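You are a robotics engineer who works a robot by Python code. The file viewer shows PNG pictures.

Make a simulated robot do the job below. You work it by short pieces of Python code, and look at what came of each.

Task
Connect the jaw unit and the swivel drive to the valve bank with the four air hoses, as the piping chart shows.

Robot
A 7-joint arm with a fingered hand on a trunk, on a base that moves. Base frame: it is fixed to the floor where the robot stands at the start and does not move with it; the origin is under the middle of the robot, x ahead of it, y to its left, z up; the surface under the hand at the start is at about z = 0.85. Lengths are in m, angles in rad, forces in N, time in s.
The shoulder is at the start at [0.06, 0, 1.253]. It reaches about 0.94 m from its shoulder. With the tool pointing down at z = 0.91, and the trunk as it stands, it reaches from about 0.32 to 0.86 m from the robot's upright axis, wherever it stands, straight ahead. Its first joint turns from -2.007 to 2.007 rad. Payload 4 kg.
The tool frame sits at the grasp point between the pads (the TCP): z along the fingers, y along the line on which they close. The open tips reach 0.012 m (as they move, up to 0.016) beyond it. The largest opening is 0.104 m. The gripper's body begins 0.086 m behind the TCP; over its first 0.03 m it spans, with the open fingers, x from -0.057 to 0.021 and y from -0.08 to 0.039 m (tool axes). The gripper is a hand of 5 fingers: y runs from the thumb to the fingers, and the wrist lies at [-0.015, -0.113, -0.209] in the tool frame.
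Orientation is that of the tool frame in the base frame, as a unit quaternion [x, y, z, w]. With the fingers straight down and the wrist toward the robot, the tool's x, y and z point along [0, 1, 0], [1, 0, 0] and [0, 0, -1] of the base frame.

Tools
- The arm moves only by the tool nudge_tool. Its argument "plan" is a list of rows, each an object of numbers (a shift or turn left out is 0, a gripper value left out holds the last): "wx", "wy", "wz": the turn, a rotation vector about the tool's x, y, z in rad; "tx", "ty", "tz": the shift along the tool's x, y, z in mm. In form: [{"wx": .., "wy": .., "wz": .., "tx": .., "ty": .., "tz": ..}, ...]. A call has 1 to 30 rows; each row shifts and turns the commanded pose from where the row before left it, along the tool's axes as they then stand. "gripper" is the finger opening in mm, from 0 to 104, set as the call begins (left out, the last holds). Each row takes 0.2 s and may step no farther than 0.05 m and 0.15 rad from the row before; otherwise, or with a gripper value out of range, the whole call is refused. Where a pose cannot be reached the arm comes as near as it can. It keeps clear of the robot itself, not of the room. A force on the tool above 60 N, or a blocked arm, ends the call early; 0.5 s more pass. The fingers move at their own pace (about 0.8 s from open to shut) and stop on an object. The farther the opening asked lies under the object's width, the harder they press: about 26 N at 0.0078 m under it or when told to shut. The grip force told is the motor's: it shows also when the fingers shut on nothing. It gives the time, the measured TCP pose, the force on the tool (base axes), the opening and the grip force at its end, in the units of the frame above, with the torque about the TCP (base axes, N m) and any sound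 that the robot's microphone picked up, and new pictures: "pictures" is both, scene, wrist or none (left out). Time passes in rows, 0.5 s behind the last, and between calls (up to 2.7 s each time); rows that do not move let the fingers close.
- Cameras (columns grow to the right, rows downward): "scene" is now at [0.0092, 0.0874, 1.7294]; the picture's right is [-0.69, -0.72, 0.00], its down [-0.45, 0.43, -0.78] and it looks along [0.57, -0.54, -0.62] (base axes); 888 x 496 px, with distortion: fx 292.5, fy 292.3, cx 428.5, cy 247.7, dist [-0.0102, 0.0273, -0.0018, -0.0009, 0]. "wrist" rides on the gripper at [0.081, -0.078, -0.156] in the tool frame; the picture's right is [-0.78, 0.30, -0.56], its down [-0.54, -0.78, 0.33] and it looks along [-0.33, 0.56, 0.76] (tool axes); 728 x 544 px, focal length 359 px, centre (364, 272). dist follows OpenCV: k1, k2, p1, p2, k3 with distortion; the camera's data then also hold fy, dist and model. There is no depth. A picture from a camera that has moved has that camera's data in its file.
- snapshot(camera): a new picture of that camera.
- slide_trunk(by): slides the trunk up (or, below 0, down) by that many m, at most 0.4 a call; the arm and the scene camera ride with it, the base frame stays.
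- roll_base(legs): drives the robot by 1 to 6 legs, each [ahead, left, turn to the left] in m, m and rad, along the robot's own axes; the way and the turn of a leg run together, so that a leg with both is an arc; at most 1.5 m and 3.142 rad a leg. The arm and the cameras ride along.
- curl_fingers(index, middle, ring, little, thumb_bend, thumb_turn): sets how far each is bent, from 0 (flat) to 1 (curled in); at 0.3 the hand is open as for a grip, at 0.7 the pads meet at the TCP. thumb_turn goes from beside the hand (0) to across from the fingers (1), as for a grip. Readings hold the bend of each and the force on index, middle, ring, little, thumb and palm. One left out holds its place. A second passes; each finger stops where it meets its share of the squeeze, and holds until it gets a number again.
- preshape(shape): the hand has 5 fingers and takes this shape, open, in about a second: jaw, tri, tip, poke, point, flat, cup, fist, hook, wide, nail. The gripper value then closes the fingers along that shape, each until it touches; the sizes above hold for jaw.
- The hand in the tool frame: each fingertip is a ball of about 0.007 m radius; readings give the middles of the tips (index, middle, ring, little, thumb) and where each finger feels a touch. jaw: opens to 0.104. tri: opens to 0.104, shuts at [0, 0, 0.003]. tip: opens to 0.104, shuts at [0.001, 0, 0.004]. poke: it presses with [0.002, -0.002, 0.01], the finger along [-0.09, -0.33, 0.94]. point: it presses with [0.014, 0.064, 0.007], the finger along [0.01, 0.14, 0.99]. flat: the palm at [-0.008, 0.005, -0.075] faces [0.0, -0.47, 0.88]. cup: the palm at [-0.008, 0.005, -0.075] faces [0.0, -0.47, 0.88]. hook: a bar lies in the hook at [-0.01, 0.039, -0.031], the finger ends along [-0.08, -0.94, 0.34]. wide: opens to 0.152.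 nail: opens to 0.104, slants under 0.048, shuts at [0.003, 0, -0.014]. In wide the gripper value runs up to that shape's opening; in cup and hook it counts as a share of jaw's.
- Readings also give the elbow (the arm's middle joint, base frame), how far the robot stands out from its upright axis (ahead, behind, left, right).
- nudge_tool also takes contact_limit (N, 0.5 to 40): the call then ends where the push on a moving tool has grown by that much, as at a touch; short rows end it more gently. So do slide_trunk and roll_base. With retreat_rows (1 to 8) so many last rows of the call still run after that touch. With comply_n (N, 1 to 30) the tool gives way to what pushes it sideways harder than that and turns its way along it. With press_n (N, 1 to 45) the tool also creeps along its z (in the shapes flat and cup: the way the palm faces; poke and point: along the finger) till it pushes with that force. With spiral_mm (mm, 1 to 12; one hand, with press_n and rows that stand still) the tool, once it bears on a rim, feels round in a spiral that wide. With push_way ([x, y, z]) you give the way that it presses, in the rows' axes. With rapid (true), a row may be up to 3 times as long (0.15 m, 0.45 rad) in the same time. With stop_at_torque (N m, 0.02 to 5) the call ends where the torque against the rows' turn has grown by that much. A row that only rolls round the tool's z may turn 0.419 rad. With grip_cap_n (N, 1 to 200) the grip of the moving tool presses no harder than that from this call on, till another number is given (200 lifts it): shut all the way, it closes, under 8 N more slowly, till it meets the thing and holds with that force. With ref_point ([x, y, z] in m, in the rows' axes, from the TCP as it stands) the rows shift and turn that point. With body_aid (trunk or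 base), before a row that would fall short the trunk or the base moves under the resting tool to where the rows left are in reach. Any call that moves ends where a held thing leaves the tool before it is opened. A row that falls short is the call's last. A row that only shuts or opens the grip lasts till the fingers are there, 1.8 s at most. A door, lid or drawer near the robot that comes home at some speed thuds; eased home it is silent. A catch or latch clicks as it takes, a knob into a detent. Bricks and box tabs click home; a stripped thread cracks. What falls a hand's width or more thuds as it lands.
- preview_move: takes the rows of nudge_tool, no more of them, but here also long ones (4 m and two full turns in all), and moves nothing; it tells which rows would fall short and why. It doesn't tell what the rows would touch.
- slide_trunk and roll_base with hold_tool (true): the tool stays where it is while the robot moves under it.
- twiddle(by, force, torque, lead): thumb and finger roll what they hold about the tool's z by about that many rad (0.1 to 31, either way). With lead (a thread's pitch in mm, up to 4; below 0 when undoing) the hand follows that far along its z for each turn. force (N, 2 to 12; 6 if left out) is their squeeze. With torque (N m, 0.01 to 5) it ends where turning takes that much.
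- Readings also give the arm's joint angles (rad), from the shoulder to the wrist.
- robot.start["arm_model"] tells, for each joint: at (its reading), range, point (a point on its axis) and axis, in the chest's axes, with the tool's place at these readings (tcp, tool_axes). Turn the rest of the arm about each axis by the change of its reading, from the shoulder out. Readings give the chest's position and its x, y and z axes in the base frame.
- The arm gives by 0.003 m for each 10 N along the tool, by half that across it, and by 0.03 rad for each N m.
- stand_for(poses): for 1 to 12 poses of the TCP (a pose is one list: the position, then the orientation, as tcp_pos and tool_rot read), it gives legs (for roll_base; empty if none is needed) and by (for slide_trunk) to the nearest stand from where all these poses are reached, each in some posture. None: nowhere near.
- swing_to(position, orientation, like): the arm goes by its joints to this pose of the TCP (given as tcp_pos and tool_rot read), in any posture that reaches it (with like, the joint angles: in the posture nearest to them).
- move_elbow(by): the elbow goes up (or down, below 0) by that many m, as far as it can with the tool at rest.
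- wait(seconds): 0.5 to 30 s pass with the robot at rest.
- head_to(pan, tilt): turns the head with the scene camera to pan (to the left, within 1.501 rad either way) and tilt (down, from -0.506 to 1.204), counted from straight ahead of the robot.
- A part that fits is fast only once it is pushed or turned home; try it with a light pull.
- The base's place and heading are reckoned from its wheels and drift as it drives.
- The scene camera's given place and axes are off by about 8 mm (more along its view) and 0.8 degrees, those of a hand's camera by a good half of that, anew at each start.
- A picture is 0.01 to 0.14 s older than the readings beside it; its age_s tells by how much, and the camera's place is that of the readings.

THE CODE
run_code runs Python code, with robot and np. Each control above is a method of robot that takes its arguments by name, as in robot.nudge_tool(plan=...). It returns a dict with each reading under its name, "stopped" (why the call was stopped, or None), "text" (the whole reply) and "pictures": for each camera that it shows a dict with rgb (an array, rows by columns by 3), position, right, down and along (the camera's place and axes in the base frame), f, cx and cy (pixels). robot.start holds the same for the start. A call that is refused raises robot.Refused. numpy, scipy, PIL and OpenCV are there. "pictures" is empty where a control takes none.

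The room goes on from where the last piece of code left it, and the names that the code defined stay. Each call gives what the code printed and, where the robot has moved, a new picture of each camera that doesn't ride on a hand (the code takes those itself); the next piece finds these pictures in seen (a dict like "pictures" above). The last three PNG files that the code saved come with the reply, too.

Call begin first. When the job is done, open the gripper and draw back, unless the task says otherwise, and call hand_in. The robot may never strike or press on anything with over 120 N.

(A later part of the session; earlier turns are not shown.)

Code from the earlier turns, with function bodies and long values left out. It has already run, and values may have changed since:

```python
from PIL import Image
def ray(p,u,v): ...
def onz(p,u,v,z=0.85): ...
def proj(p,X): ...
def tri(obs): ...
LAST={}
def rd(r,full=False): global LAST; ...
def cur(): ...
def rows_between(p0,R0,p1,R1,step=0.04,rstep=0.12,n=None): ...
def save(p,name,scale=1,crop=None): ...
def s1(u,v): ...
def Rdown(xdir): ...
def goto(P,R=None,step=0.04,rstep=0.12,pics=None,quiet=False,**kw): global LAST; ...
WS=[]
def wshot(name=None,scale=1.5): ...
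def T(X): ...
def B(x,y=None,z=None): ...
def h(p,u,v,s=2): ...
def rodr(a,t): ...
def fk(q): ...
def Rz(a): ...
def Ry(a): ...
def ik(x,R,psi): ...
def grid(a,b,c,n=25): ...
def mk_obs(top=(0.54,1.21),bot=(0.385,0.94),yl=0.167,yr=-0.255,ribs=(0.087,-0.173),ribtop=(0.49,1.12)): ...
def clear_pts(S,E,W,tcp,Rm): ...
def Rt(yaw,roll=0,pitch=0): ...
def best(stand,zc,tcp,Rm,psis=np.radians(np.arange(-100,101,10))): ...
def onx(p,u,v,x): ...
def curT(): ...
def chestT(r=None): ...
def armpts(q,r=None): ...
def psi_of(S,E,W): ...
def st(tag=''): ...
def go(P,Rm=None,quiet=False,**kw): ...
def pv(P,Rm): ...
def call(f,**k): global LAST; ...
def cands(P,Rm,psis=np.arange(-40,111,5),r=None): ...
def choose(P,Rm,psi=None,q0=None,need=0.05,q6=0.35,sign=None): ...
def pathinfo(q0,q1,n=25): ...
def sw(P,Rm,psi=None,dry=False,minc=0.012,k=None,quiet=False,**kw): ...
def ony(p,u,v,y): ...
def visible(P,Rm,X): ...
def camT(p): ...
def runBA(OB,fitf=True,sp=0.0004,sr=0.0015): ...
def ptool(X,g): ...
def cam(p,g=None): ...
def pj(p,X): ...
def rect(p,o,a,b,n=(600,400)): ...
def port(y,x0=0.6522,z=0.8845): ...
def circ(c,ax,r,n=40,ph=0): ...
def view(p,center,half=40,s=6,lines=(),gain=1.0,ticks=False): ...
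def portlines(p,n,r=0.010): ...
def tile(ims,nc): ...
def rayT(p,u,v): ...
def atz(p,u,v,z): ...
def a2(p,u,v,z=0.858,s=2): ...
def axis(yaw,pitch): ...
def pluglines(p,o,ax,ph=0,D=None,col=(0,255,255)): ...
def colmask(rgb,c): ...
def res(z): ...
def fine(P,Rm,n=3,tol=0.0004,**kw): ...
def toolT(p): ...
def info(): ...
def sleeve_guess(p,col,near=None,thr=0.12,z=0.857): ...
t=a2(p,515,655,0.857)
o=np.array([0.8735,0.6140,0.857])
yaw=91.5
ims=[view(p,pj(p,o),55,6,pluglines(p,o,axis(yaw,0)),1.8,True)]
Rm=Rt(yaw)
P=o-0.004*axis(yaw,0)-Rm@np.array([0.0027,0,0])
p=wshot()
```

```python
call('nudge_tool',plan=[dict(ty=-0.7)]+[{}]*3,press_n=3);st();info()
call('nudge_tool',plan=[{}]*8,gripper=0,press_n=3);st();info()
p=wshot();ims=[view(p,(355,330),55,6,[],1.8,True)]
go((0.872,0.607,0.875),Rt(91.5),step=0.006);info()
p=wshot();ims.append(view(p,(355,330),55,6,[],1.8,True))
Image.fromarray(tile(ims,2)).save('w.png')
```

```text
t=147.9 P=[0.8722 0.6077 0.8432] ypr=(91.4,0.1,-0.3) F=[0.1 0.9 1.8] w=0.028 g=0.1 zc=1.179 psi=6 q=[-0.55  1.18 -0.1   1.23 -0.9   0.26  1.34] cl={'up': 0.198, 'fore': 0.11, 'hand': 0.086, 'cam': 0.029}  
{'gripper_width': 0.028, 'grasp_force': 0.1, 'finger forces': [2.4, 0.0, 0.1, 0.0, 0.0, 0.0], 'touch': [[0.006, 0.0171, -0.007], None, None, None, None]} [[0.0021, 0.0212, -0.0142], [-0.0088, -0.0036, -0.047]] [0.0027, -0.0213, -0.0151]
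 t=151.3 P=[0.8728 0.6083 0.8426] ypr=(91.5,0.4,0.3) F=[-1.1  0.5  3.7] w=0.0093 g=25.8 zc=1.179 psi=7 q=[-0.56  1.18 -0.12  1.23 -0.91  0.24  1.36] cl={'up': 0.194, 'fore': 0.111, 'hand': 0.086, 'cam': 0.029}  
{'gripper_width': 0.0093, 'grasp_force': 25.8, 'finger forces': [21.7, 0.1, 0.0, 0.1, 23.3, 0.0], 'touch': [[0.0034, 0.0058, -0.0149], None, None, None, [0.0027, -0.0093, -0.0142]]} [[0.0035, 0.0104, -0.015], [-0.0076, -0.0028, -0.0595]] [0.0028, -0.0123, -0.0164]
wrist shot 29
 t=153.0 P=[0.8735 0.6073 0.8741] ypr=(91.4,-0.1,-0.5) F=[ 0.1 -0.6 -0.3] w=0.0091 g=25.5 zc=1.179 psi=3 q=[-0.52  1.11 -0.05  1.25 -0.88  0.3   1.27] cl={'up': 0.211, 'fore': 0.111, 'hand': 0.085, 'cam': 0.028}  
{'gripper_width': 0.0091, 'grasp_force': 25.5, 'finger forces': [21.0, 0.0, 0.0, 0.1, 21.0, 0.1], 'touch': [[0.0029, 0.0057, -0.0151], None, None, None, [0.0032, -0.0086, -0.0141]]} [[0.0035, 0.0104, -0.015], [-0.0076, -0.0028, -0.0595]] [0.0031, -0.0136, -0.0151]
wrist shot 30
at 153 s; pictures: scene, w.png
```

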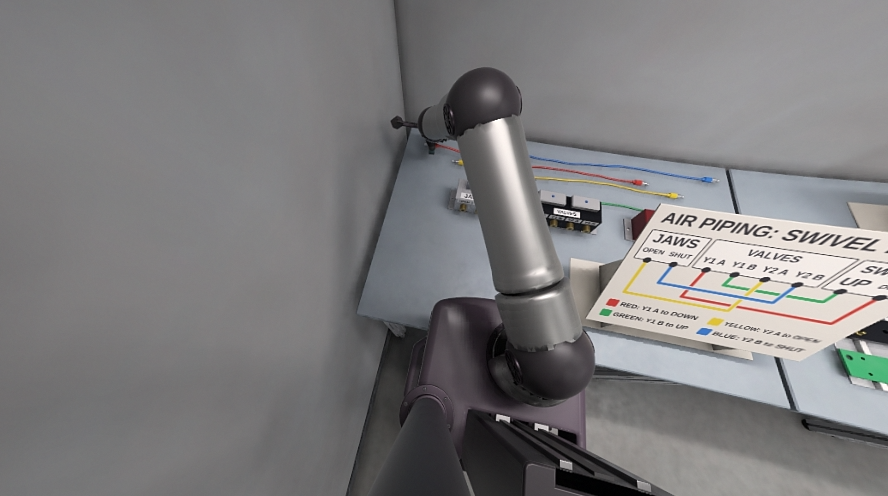

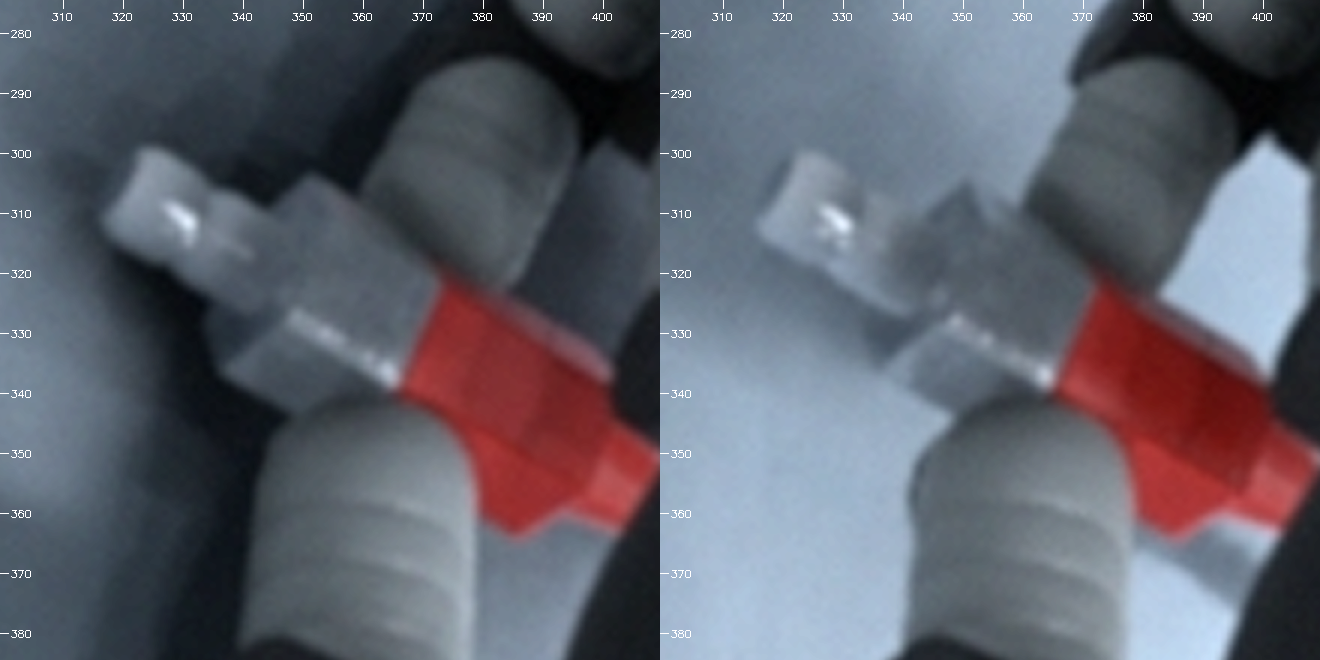

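```python
go((0.86,0.56,0.97),Rt(91),step=0.015);info()
go((0.84,0.50,1.10),Rt(91),step=0.02);info()
p=wshot('w.png',1.5);Image.fromarray(view(p,(355,330),55,6,[],1.8,True)).save('w2.png')
```

```text
t=155.0 P=[0.8577 0.5585 0.97  ] ypr=(91.4,-0.5,0.2) F=[-1.   0.4 -1.2] w=0.009 g=26.3 zc=1.179 psi=-1 q=[-0.42  0.84  0.02  1.45 -0.84  0.34  1.12] cl={'up': 0.24, 'fore': 0.157, 'hand': 0.101, 'cam': 0.076}  
{'gripper_width': 0.009, 'grasp_force': 26.3, 'finger forces': [21.2, 0.1, 0.0, 0.0, 21.0, 0.1], 'touch': [[0.0033, 0.0061, -0.0138], None, None, None, [0.0022, -0.0078, -0.0141]]} [[0.0035, 0.0104, -0.015], [-0.0076, -0.0028, -0.0595]] [0.0031, -0.0136, -0.0151]
 t=157.0 P=[0.8396 0.4981 1.0996] ypr=(90.9,0.1,0.1) F=[-0.6  0.8 -1. ] w=0.009 g=25.9 zc=1.179 psi=-8 q=[-0.14  0.55  0.26  1.54 -0.67  0.52  0.8 ] cl={'up': 0.241, 'fore': 0.217, 'hand': 0.12, 'cam': 0.137}  
{'gripper_width': 0.009, 'grasp_force': 25.9, 'finger forces': [21.0, 0.0, 0.0, 0.1, 21.0, 0.0], 'touch': [[0.0034, 0.0062, -0.0151], None, None, None, [0.0031, -0.0089, -0.0141]]} [[0.0035, 0.0104, -0.015], [-0.0076, -0.0028, -0.0595]] [0.003, -0.013, -0.0159]
wrist shot 31
at 157 s; pictures: scene, w.png, w2.png
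```

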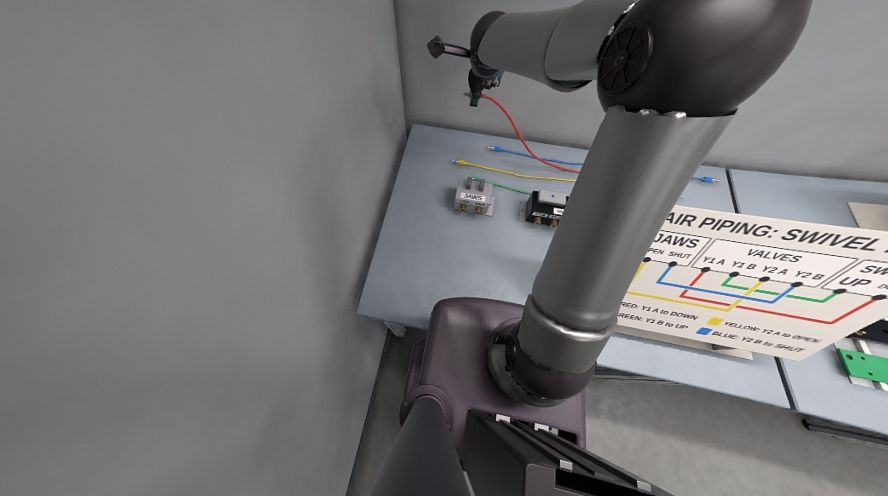

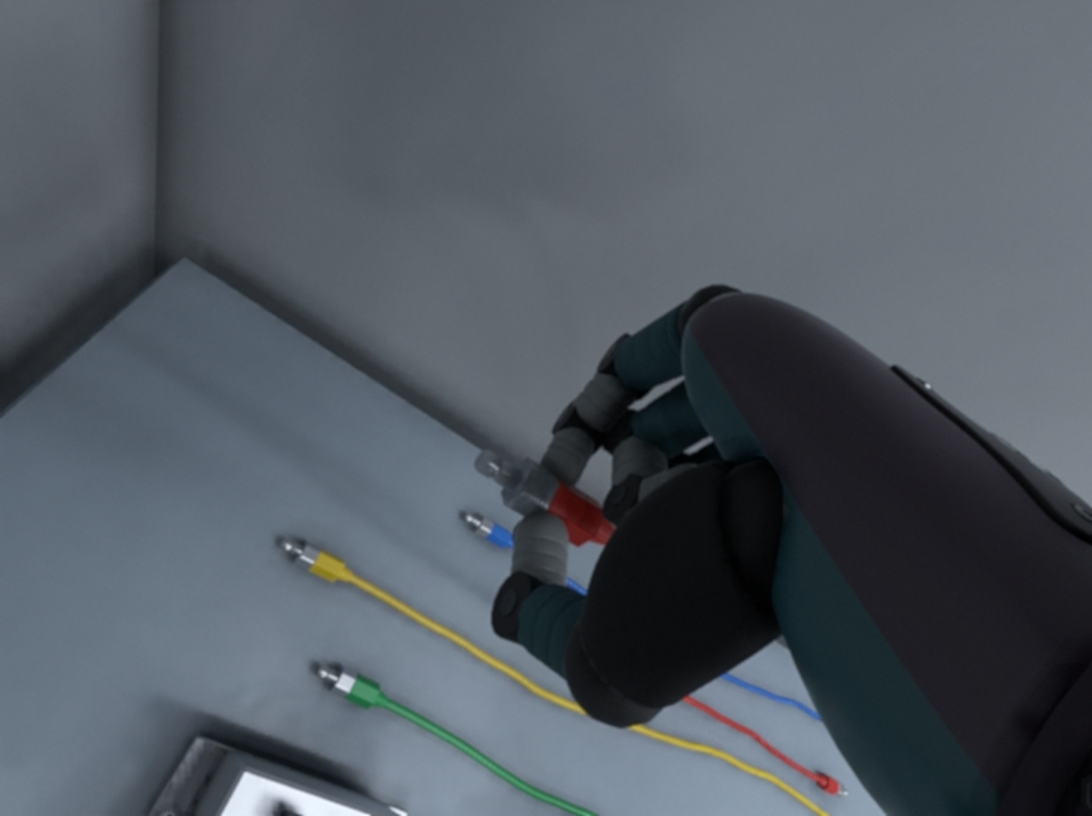

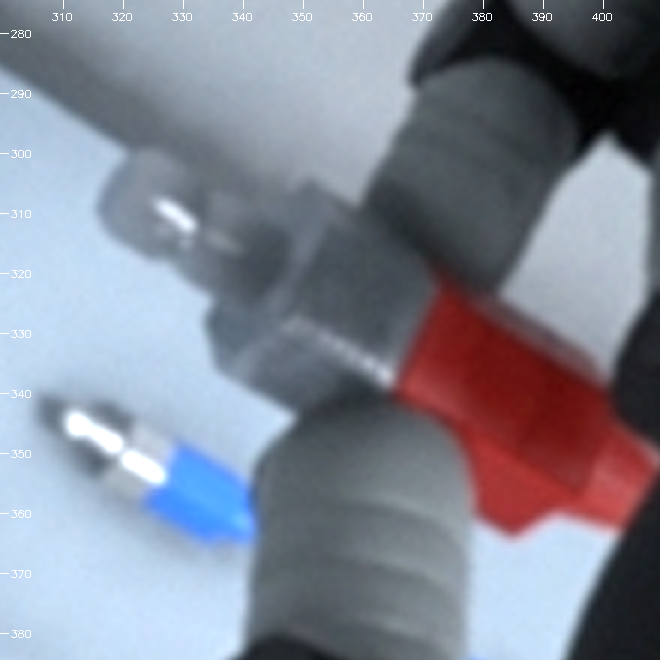

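```python
go((0.82,0.40,1.16),Rt(91),step=0.02)
call('slide_trunk',by=0.21);st();info()
go((0.80,0.30,1.46),Rt(90),step=0.015);info()
call('head_to',pan=0.0,tilt=0.95)
p=wshot('w.png',1.5)
```

```text
t=158.8 P=[0.8207 0.4015 1.1601] ypr=(90.9,0.5,-0.1) F=[-0.2  0.1 -0.3] w=0.0087 g=25.9 zc=1.179 psi=-10 q=[ 0.19  0.39  0.42  1.61 -0.43  0.56  0.42] cl={'up': 0.241, 'fore': 0.247, 'hand': 0.138, 'cam': 0.228}  
 t=162.0 P=[0.8211 0.403  1.3682] ypr=(90.9,0.4,-0.1) F=[-0.4  0.6 -0.8] w=0.0087 g=25.4 zc=1.389 psi=-10 q=[ 0.21  0.39  0.44  1.61 -0.44  0.56  0.43] cl={'up': 0.333, 'fore': 0.247, 'hand': 0.138, 'cam': 0.228}  
{'gripper_width': 0.0087, 'grasp_force': 25.4, 'finger forces': [21.3, 0.0, 0.0, 0.0, 21.1, 0.1], 'touch': [[0.0032, 0.0056, -0.0144], None, None, None, [0.0029, -0.0074, -0.0138]]} [[0.0035, 0.0104, -0.015], [-0.0076, -0.0028, -0.0595]] [0.003, -0.013, -0.0159]
 t=165.5 P=[0.8006 0.2997 1.4594] ypr=(90.0,-0.0,-0.2) F=[-0.8 -0.2 -0.3] w=0.0084 g=26.2 zc=1.389 psi=-9 q=[ 0.53  0.25  0.53  1.52 -0.13  0.76  0.01] cl={'up': 0.333, 'fore': 0.269, 'hand': 0.159, 'cam': 0.247}  
{'gripper_width': 0.0084, 'grasp_force': 26.2, 'finger forces': [21.8, 0.1, 0.0, 0.0, 21.6, 0.0], 'touch': [[0.0019, 0.0062, -0.0145], None, None, None, [0.0022, -0.0076, -0.0133]]} [[0.0035, 0.0104, -0.015], [-0.0076, -0.0028, -0.0595]] [0.0028, -0.0122, -0.0161]
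wrist shot 32
at 167 s; pictures: scene, w.png
```

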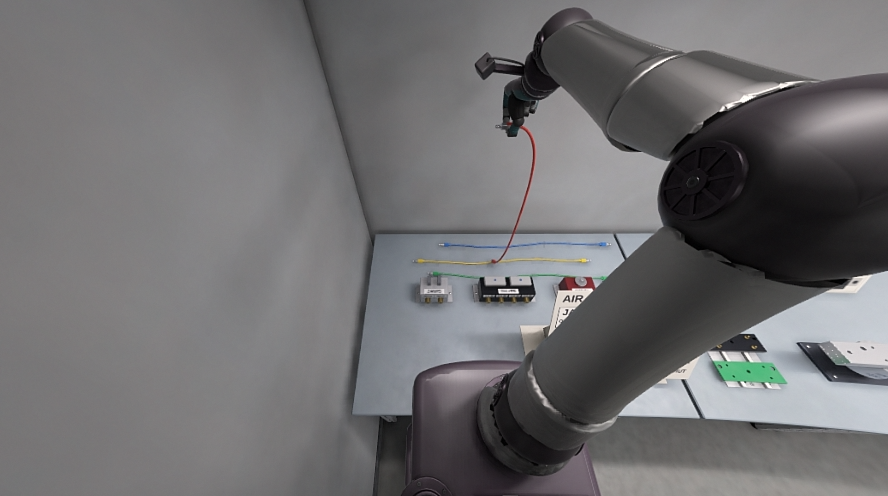

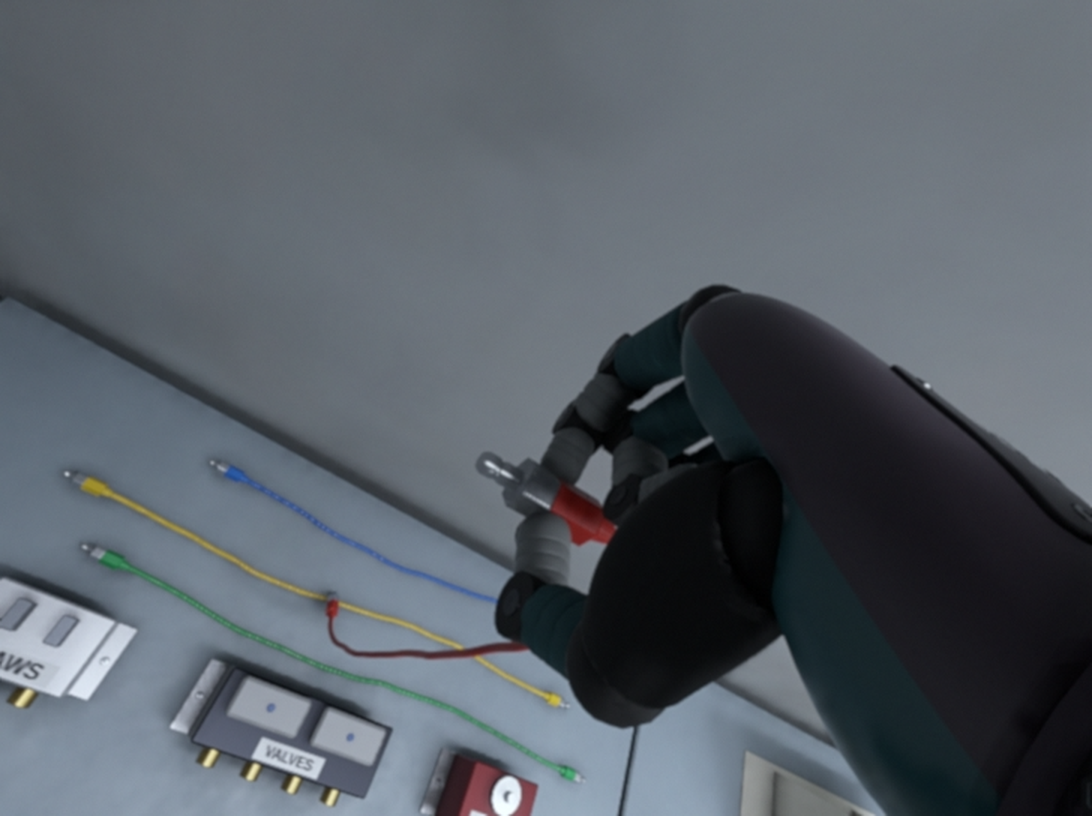

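```python
def sshot(name=None,scale=2,crop=None):
    p=robot.snapshot(camera='scene')['pictures']['scene']
    if name: save(p,name,scale,crop)
    return p
go((0.78,0.30,1.59),Rt(90),step=0.012);info()
S5=sshot('s.png',2,(300,0,700,400));p=wshot('w.png',1.5)
print(pv((0.62,0.58,1.58),Rt(70)))
k=sw((0.62,0.58,1.58),Rt(70),dry=True)
```

```text
t=169.7 P=[0.7793 0.3005 1.5912] ypr=(90.0,0.0,0.0) F=[-0.2 -0.3 -0.5] w=0.0083 g=26.3 zc=1.388 psi=-8 q=[ 0.53  0.18  0.53  1.21 -0.08  1.12 -0.03] cl={'up': 0.332, 'fore': 0.291, 'hand': 0.181, 'cam': 0.269}  
{'gripper_width': 0.0083, 'grasp_force': 26.3, 'finger forces': [21.7, 0.0, 0.0, 0.0, 21.6, 0.0], 'touch': [[0.002, 0.0057, -0.0142], None, None, None, [0.0012, -0.0076, -0.0147]]} [[0.0034, 0.0099, -0.0141], [-0.0076, -0.0028, -0.0595]] [0.0028, -0.0122, -0.0161]
wrist shot 33
every row is in reach
plan psi -5 [-0.16  0.09  0.76  1.36 -0.67  1.51  1.23] {'up': 0.332, 'fore': 0.095, 'hand': 0.095, 'cam': 0.032} zmin 1.573 dev [0.013 0.027 0.011]
at 172 s; pictures: scene, s.png, w.png
```

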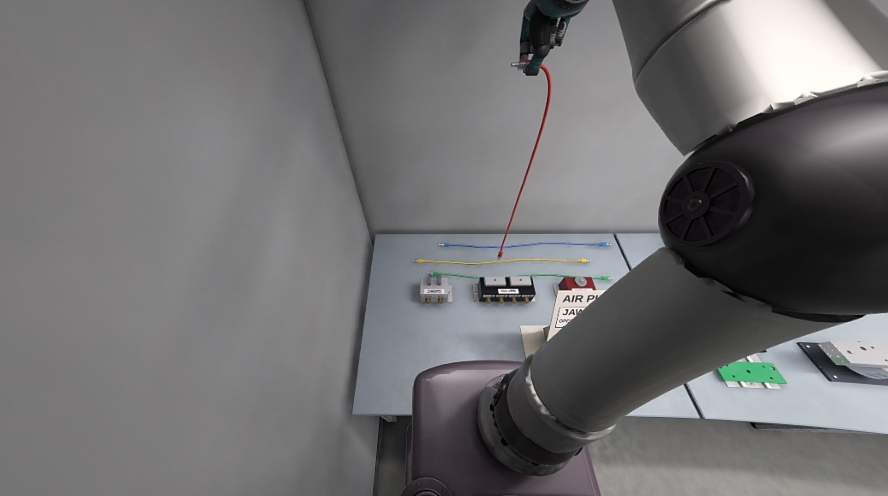

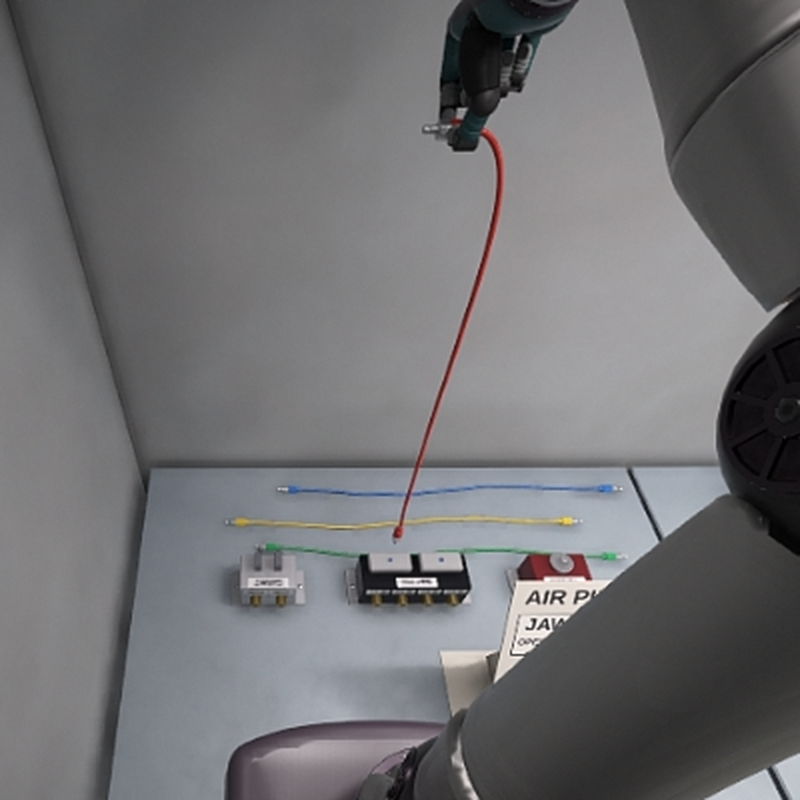

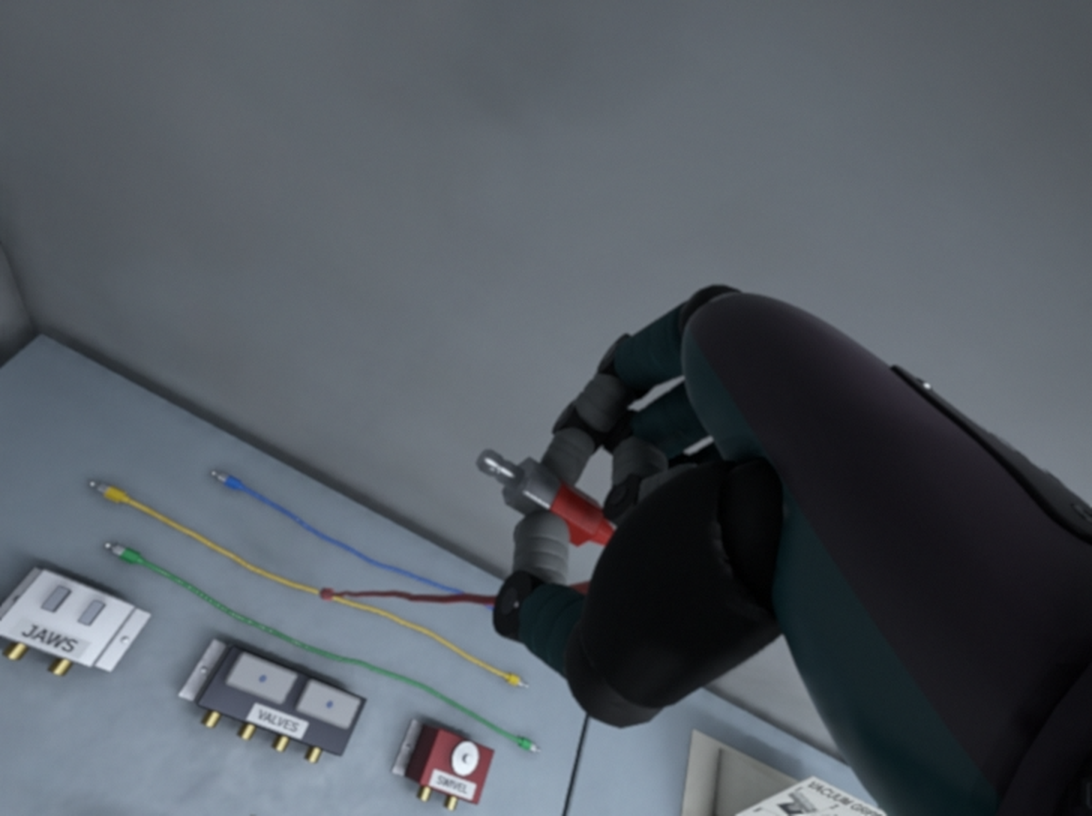

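```python
def rayS(p,u,v):
    o,d=ray(p,u,v);return T(o),T(d)
def cross_rays(rs):
    A=np.zeros((3,3));b=np.zeros(3)
    for o,d in rs:
        M=np.eye(3)-np.outer(d,d);A+=M;b+=M@o
    return np.linalg.solve(A,b)
def satz(p,u,v,z=0.857):
    o,d=rayS(p,u,v);return o+d*(z-o[2])/d[2]
print(cross_rays([rayS(S5,499,266),rayT(p,327/1.5,594/1.5)]))
print('scene check yelL',satz(S5,419,261),'blueL',satz(S5,445,244.5))
go((0.72,0.40,1.60),Rt(88),step=0.012)
go((0.575,0.585,1.59),Rt(80),step=0.01)
call('wait',seconds=2)
p=wshot('w.png',1.5)
```

```text
[0.843  0.1992 0.8497]
scene check yelL [0.8635 0.5146 0.857 ] blueL [0.9448 0.4074 0.857 ]
 t=177.9 P=[0.7188 0.4005 1.6001] ypr=(88.1,-0.2,0.0) F=[ 0.4  0.1 -0.8] w=0.0081 g=25.4 zc=1.388 psi=-0 q=[ 0.4   0.01  0.59  1.36 -0.15  1.14  0.23] cl={'up': 0.333, 'fore': 0.31, 'hand': 0.243, 'cam': 0.23}  
 t=183.6 P=[0.5765 0.5851 1.5906] ypr=(79.8,-0.0,0.3) F=[-0.5 -0.6  0.1] w=0.0082 g=26.0 zc=1.390 psi=10 q=[ 0.3  -0.13  1.09  1.45 -0.42  1.38  0.98] cl={'up': 0.335, 'fore': 0.109, 'hand': 0.109, 'cam': 0.036}  
wrist shot 34
at 187 s; pictures: scene, w.png
```

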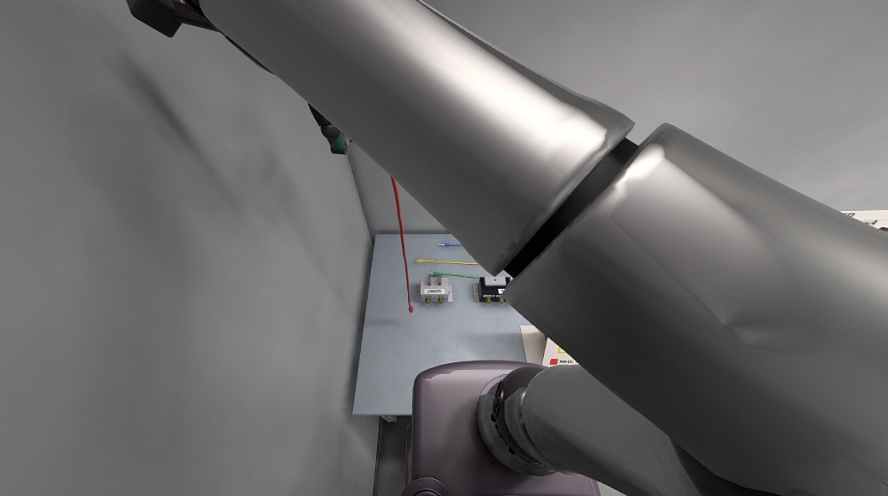

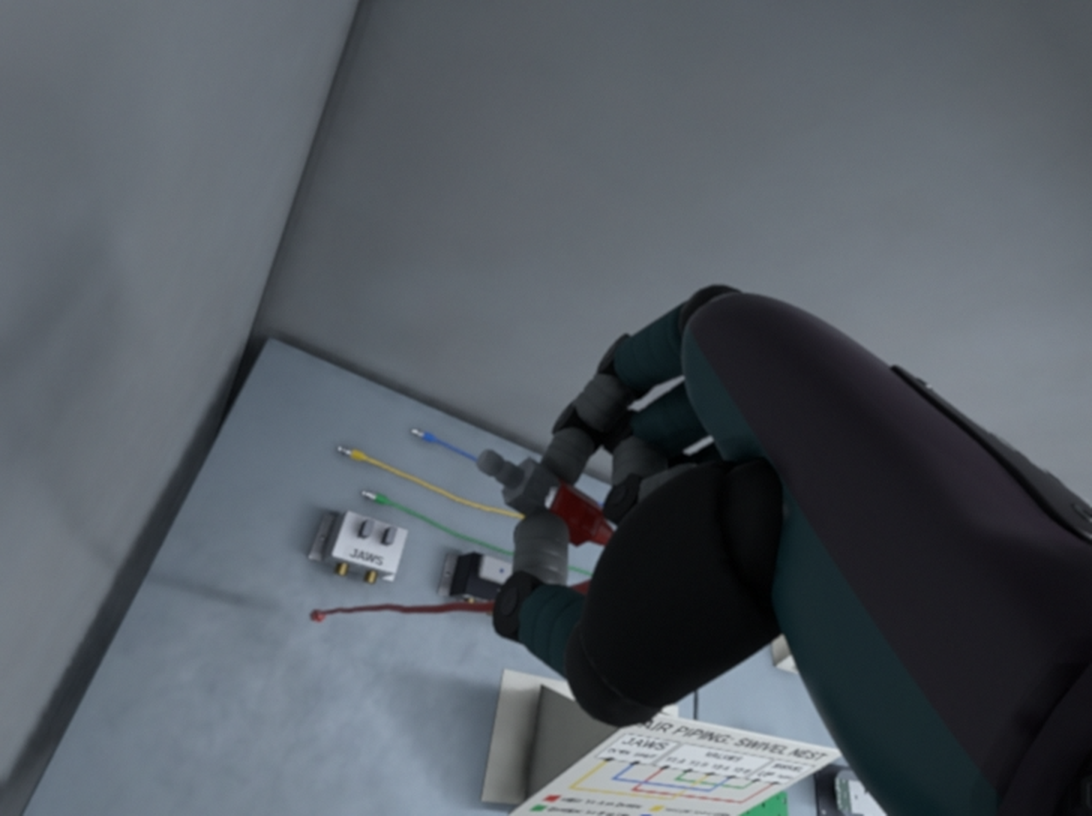

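```python
call('slide_trunk',by=-0.12);st()
go((0.60,0.50,1.40),Rt(75),step=0.012)
S6=sshot()
call('slide_trunk',by=-0.09);st()
go((0.63,0.38,1.24),Rt(60),step=0.012)
p=wshot('w.png',1.5)
```

```text
t=191.5 P=[0.575  0.5844 1.4711] ypr=(79.8,-0.1,0.4) F=[ 0.2  0.7 -0.3] w=0.0085 g=25.7 zc=1.269 psi=11 q=[ 0.33 -0.14  1.11  1.44 -0.41  1.38  0.97] cl={'up': 0.28, 'fore': 0.109, 'hand': 0.109, 'cam': 0.037}  
 t=194.7 P=[0.6004 0.4992 1.3975] ypr=(75.0,0.4,-0.2) F=[-0.4 -0.2 -0.4] w=0.0085 g=26.1 zc=1.269 psi=16 q=[ 0.27 -0.26  0.77  1.76 -0.28  1.11  0.85] cl={'up': 0.28, 'fore': 0.185, 'hand': 0.185, 'cam': 0.118}  
 t=197.1 P=[0.6008 0.4992 1.3081] ypr=(75.0,0.4,-0.2) F=[0.1 0.5 0. ] w=0.0085 g=26.0 zc=1.179 psi=16 q=[ 0.26 -0.26  0.76  1.76 -0.29  1.11  0.85] cl={'up': 0.243, 'fore': 0.186, 'hand': 0.186, 'cam': 0.118}  
 t=200.0 P=[0.6302 0.3781 1.2401] ypr=(59.9,-0.0,0.1) F=[ 0.2 -0.  -0.3] w=0.0087 g=26.5 zc=1.180 psi=11 q=[ 0.39 -0.24  0.62  1.97 -0.37  0.92  0.93] cl={'up': 0.242, 'fore': 0.277, 'hand': 0.181, 'cam': 0.227}  
wrist shot 35
at 200 s; pictures: scene, w.png
```

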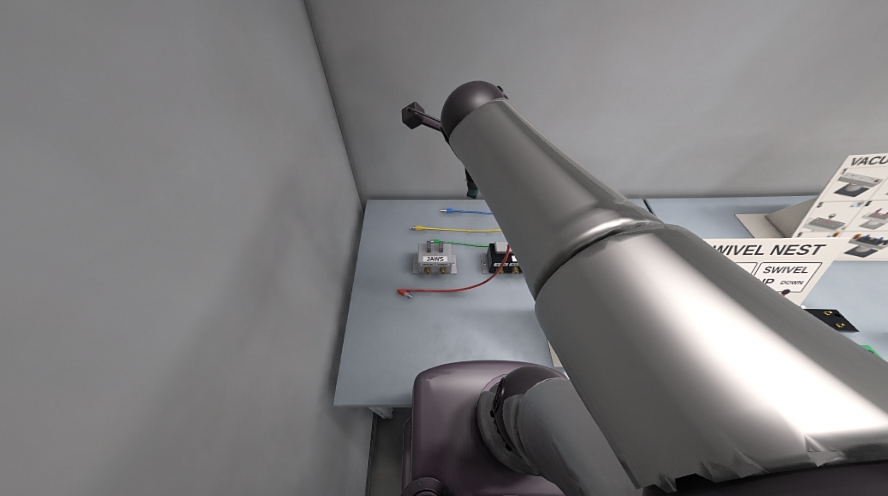

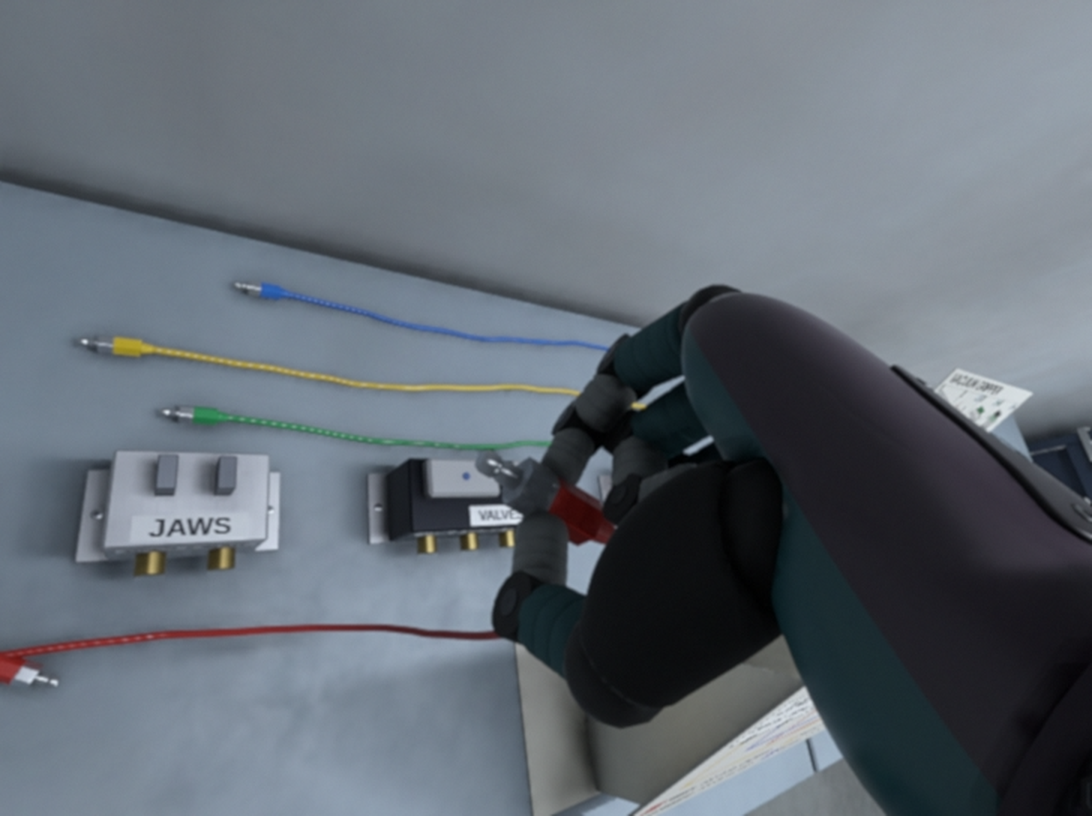

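```python
S7=sshot('s.png',10,(375,265,475,315))
save(S6,'s2.png',5,(360,240,560,340))
```

```text
at 200 s; pictures: s.png, s2.png
```

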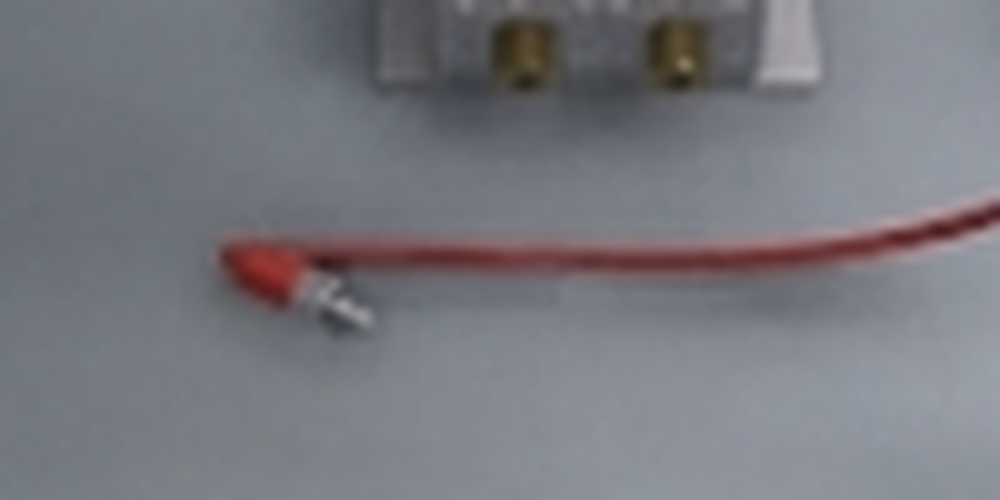

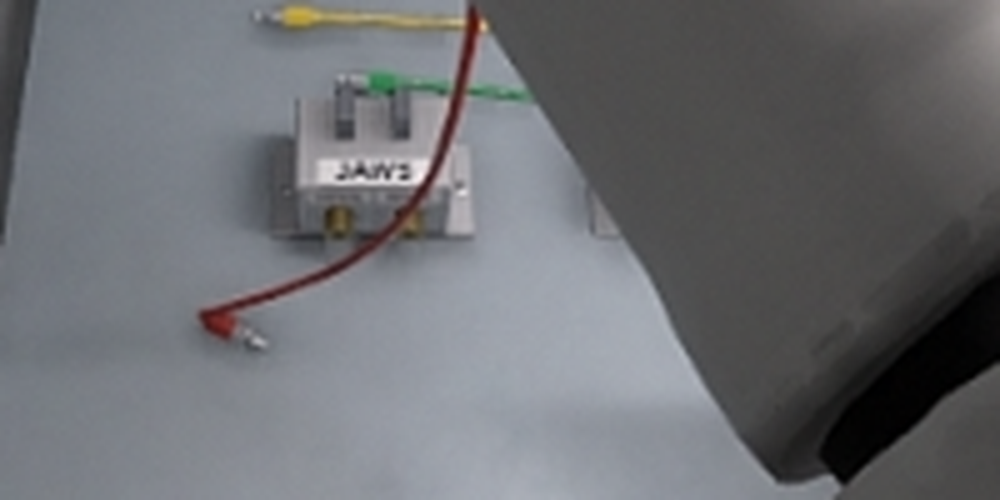

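```python
sw((0.66,0.32,1.15),Rt(35),psi=30,sign=1)
sw((0.67,0.24,1.07),Rt(10),psi=55,sign=1);info()
p=wshot('w.png',1.5)
for k in cands((0.615,-0.086,0.87),Rt(0),[60,70,80,90]):
    if abs(k['q'][6])<1.6: print('   ',k['psi'],k['q'].round(2),{a:round(v,3) for a,v in k['cl'].items()},k['E'].round(2))
```

```text
plan psi 30 [-1.55  0.45 -1.58  2.02 -0.12  0.76  1.08] {'up': 0.213, 'fore': 0.217, 'hand': 0.127, 'cam': 0.226} zmin 1.098 dev [0.007 0.006 0.082]
 t=204.8 P=[0.6611 0.3203 1.15  ] ypr=(35.0,-0.1,0.1) F=[ 0.2 -0.1 -1. ] w=0.0086 g=25.8 zc=1.179 psi=30 q=[-1.55  0.46 -1.58  2.01 -0.11  0.76  1.07] cl={'up': 0.211, 'fore': 0.216, 'hand': 0.129, 'cam': 0.284}  
plan psi 55 [-1.1   0.92 -1.46  1.98  0.45  0.78  0.94] {'up': 0.119, 'fore': 0.124, 'hand': 0.096, 'cam': 0.225} zmin 1.070 dev [0.001 0.007 0.008]
 t=206.9 P=[0.6696 0.2406 1.0703] ypr=(10.1,-0.2,0.1) F=[0.3 0.5 0.3] w=0.0081 g=26.4 zc=1.179 psi=54 q=[-1.09  0.91 -1.45  1.98  0.43  0.78  0.96] cl={'up': 0.121, 'fore': 0.126, 'hand': 0.097, 'cam': 0.225}  
{'gripper_width': 0.0081, 'grasp_force': 26.4, 'finger forces': [22.4, 0.0, 0.1, 0.0, 22.0, 0.1], 'touch': [[0.0042, 0.0059, -0.0143], None, None, None, [0.0022, -0.0084, -0.0151]]} [[0.0039, 0.0091, -0.0145], [-0.0076, -0.0028, -0.0595]] [0.0018, -0.0119, -0.016]
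wrist shot 36
    60 [-0.    1.35 -1.05  1.7   1.42  0.39 -0.04] {'up': 0.126, 'fore': 0.017, 'hand': 0.043, 'cam': 0.149} [0.61 0.33 1.26]
    70 [-0.06  1.46 -1.17  1.7   1.55  0.52 -0.07] {'up': 0.136, 'fore': 0.031, 'hand': 0.043, 'cam': 0.149} [0.61 0.35 1.22]
    80 [-0.11  1.59 -1.29  1.7   1.66  0.65 -0.06] {'up': 0.145, 'fore': 0.032, 'hand': 0.043, 'cam': 0.149} [0.61 0.36 1.17]
    90 [-0.14  1.71 -1.41  1.7   1.76  0.78 -0.03] {'up': 0.15, 'fore': 0.03, 'hand': 0.043, 'cam': 0.149} [0.61 0.37 1.13]
at 207 s; pictures: scene, w.png
```

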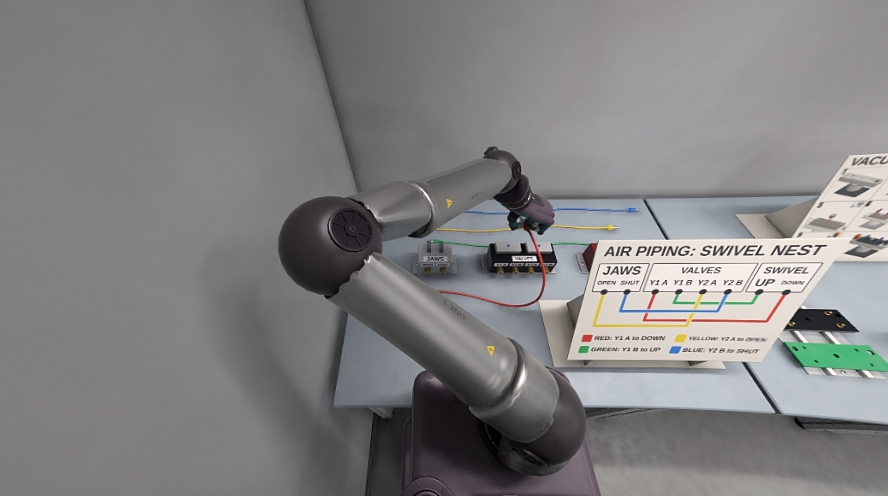

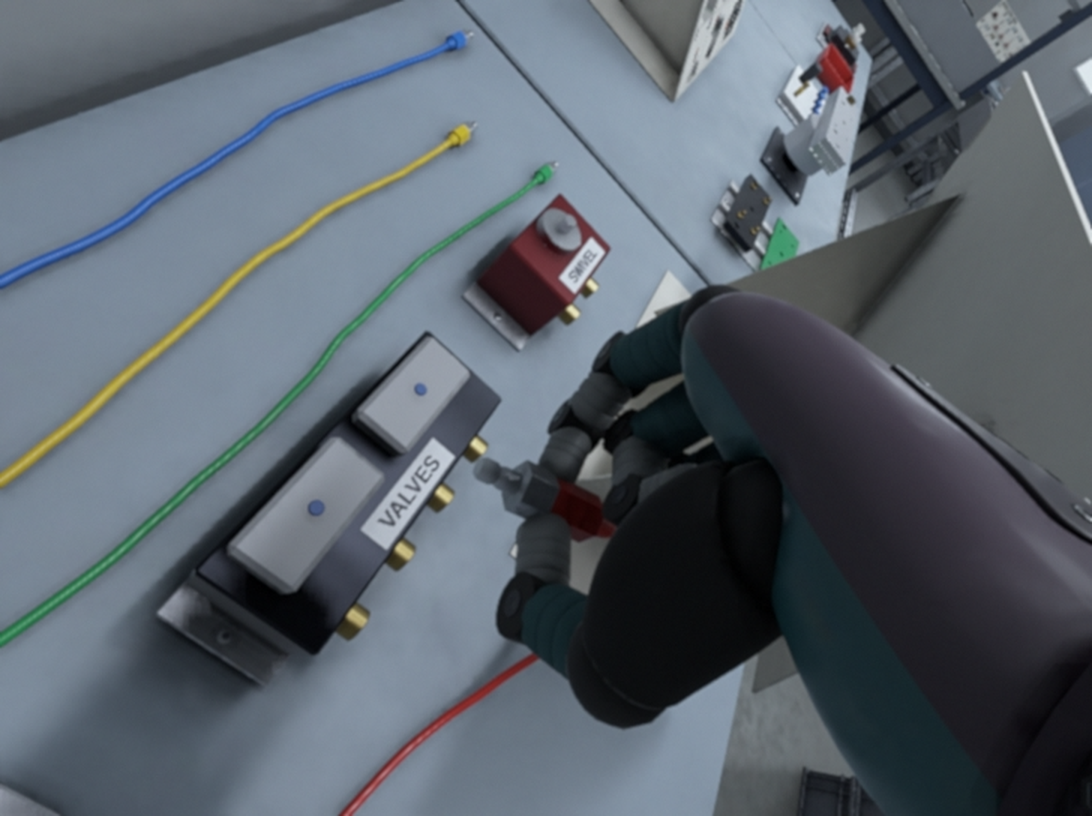

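```python
sw((0.675,0.10,1.00),Rt(0),psi=75,sign=1)
sw((0.665,0.0,0.96),Rt(0),psi=80,sign=1)
sw((0.635,-0.084,0.935),Rt(0),psi=80,sign=1);info()
p=wshot('w.png',1.5);Image.fromarray(view(p,(355,330),55,10,[],1.6,True)).save('w2.png')
```

```text
plan psi 75 [-0.66  1.32 -1.47  1.88  1.05  0.82  0.52] {'up': 0.119, 'fore': 0.078, 'hand': 0.069, 'cam': 0.18} zmin 1.000 dev [0.006 0.006 0.003]
 t=208.5 P=[0.6746 0.1005 1.001 ] ypr=(0.0,0.1,-0.0) F=[ 0.1  0.2 -0.9] w=0.008 g=25.8 zc=1.179 psi=72 q=[-0.66  1.27 -1.44  1.89  1.    0.78  0.55] cl={'up': 0.164, 'fore': 0.077, 'hand': 0.068, 'cam': 0.18}  
plan psi 80 [-0.38  1.45 -1.44  1.78  1.33  0.79  0.25] {'up': 0.164, 'fore': 0.047, 'hand': 0.058, 'cam': 0.179} zmin 0.960 dev [0.004 0.001 0.001]
 t=209.7 P=[0.665  0.0004 0.9596] ypr=(0.0,0.1,-0.1) F=[ 1.   0.6 -0.9] w=0.008 g=26.1 zc=1.179 psi=76 q=[-0.37  1.39 -1.39  1.78  1.27  0.73  0.27] cl={'up': 0.206, 'fore': 0.045, 'hand': 0.058, 'cam': 0.181}  
plan psi 80 [-0.14  1.49 -1.4   1.69  1.49  0.75  0.03] {'up': 0.153, 'fore': 0.027, 'hand': 0.041, 'cam': 0.166} zmin 0.935 dev [0.003 0.    0.001]
 t=211.6 P=[ 0.6349 -0.084   0.9351] ypr=(0.0,0.2,-0.0) F=[ 0.8  0.3 -0.3] w=0.008 g=25.6 zc=1.177 psi=75 q=[-0.13  1.42 -1.34  1.7   1.43  0.68  0.04] cl={'up': 0.151, 'fore': 0.022, 'hand': 0.04, 'cam': 0.165}  
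{'gripper_width': 0.008, 'grasp_force': 25.6, 'finger forces': [21.9, 0.0, 0.0, 0.1, 22.0, 0.0], 'touch': [[0.0039, 0.0062, -0.0151], None, None, None, [0.0039, -0.0079, -0.0151]]} [[0.0039, 0.0091, -0.0145], [-0.0076, -0.0028, -0.0595]] [0.0035, -0.0131, -0.0153]
wrist shot 37
at 212 s; pictures: scene, w.png, w2.png
```

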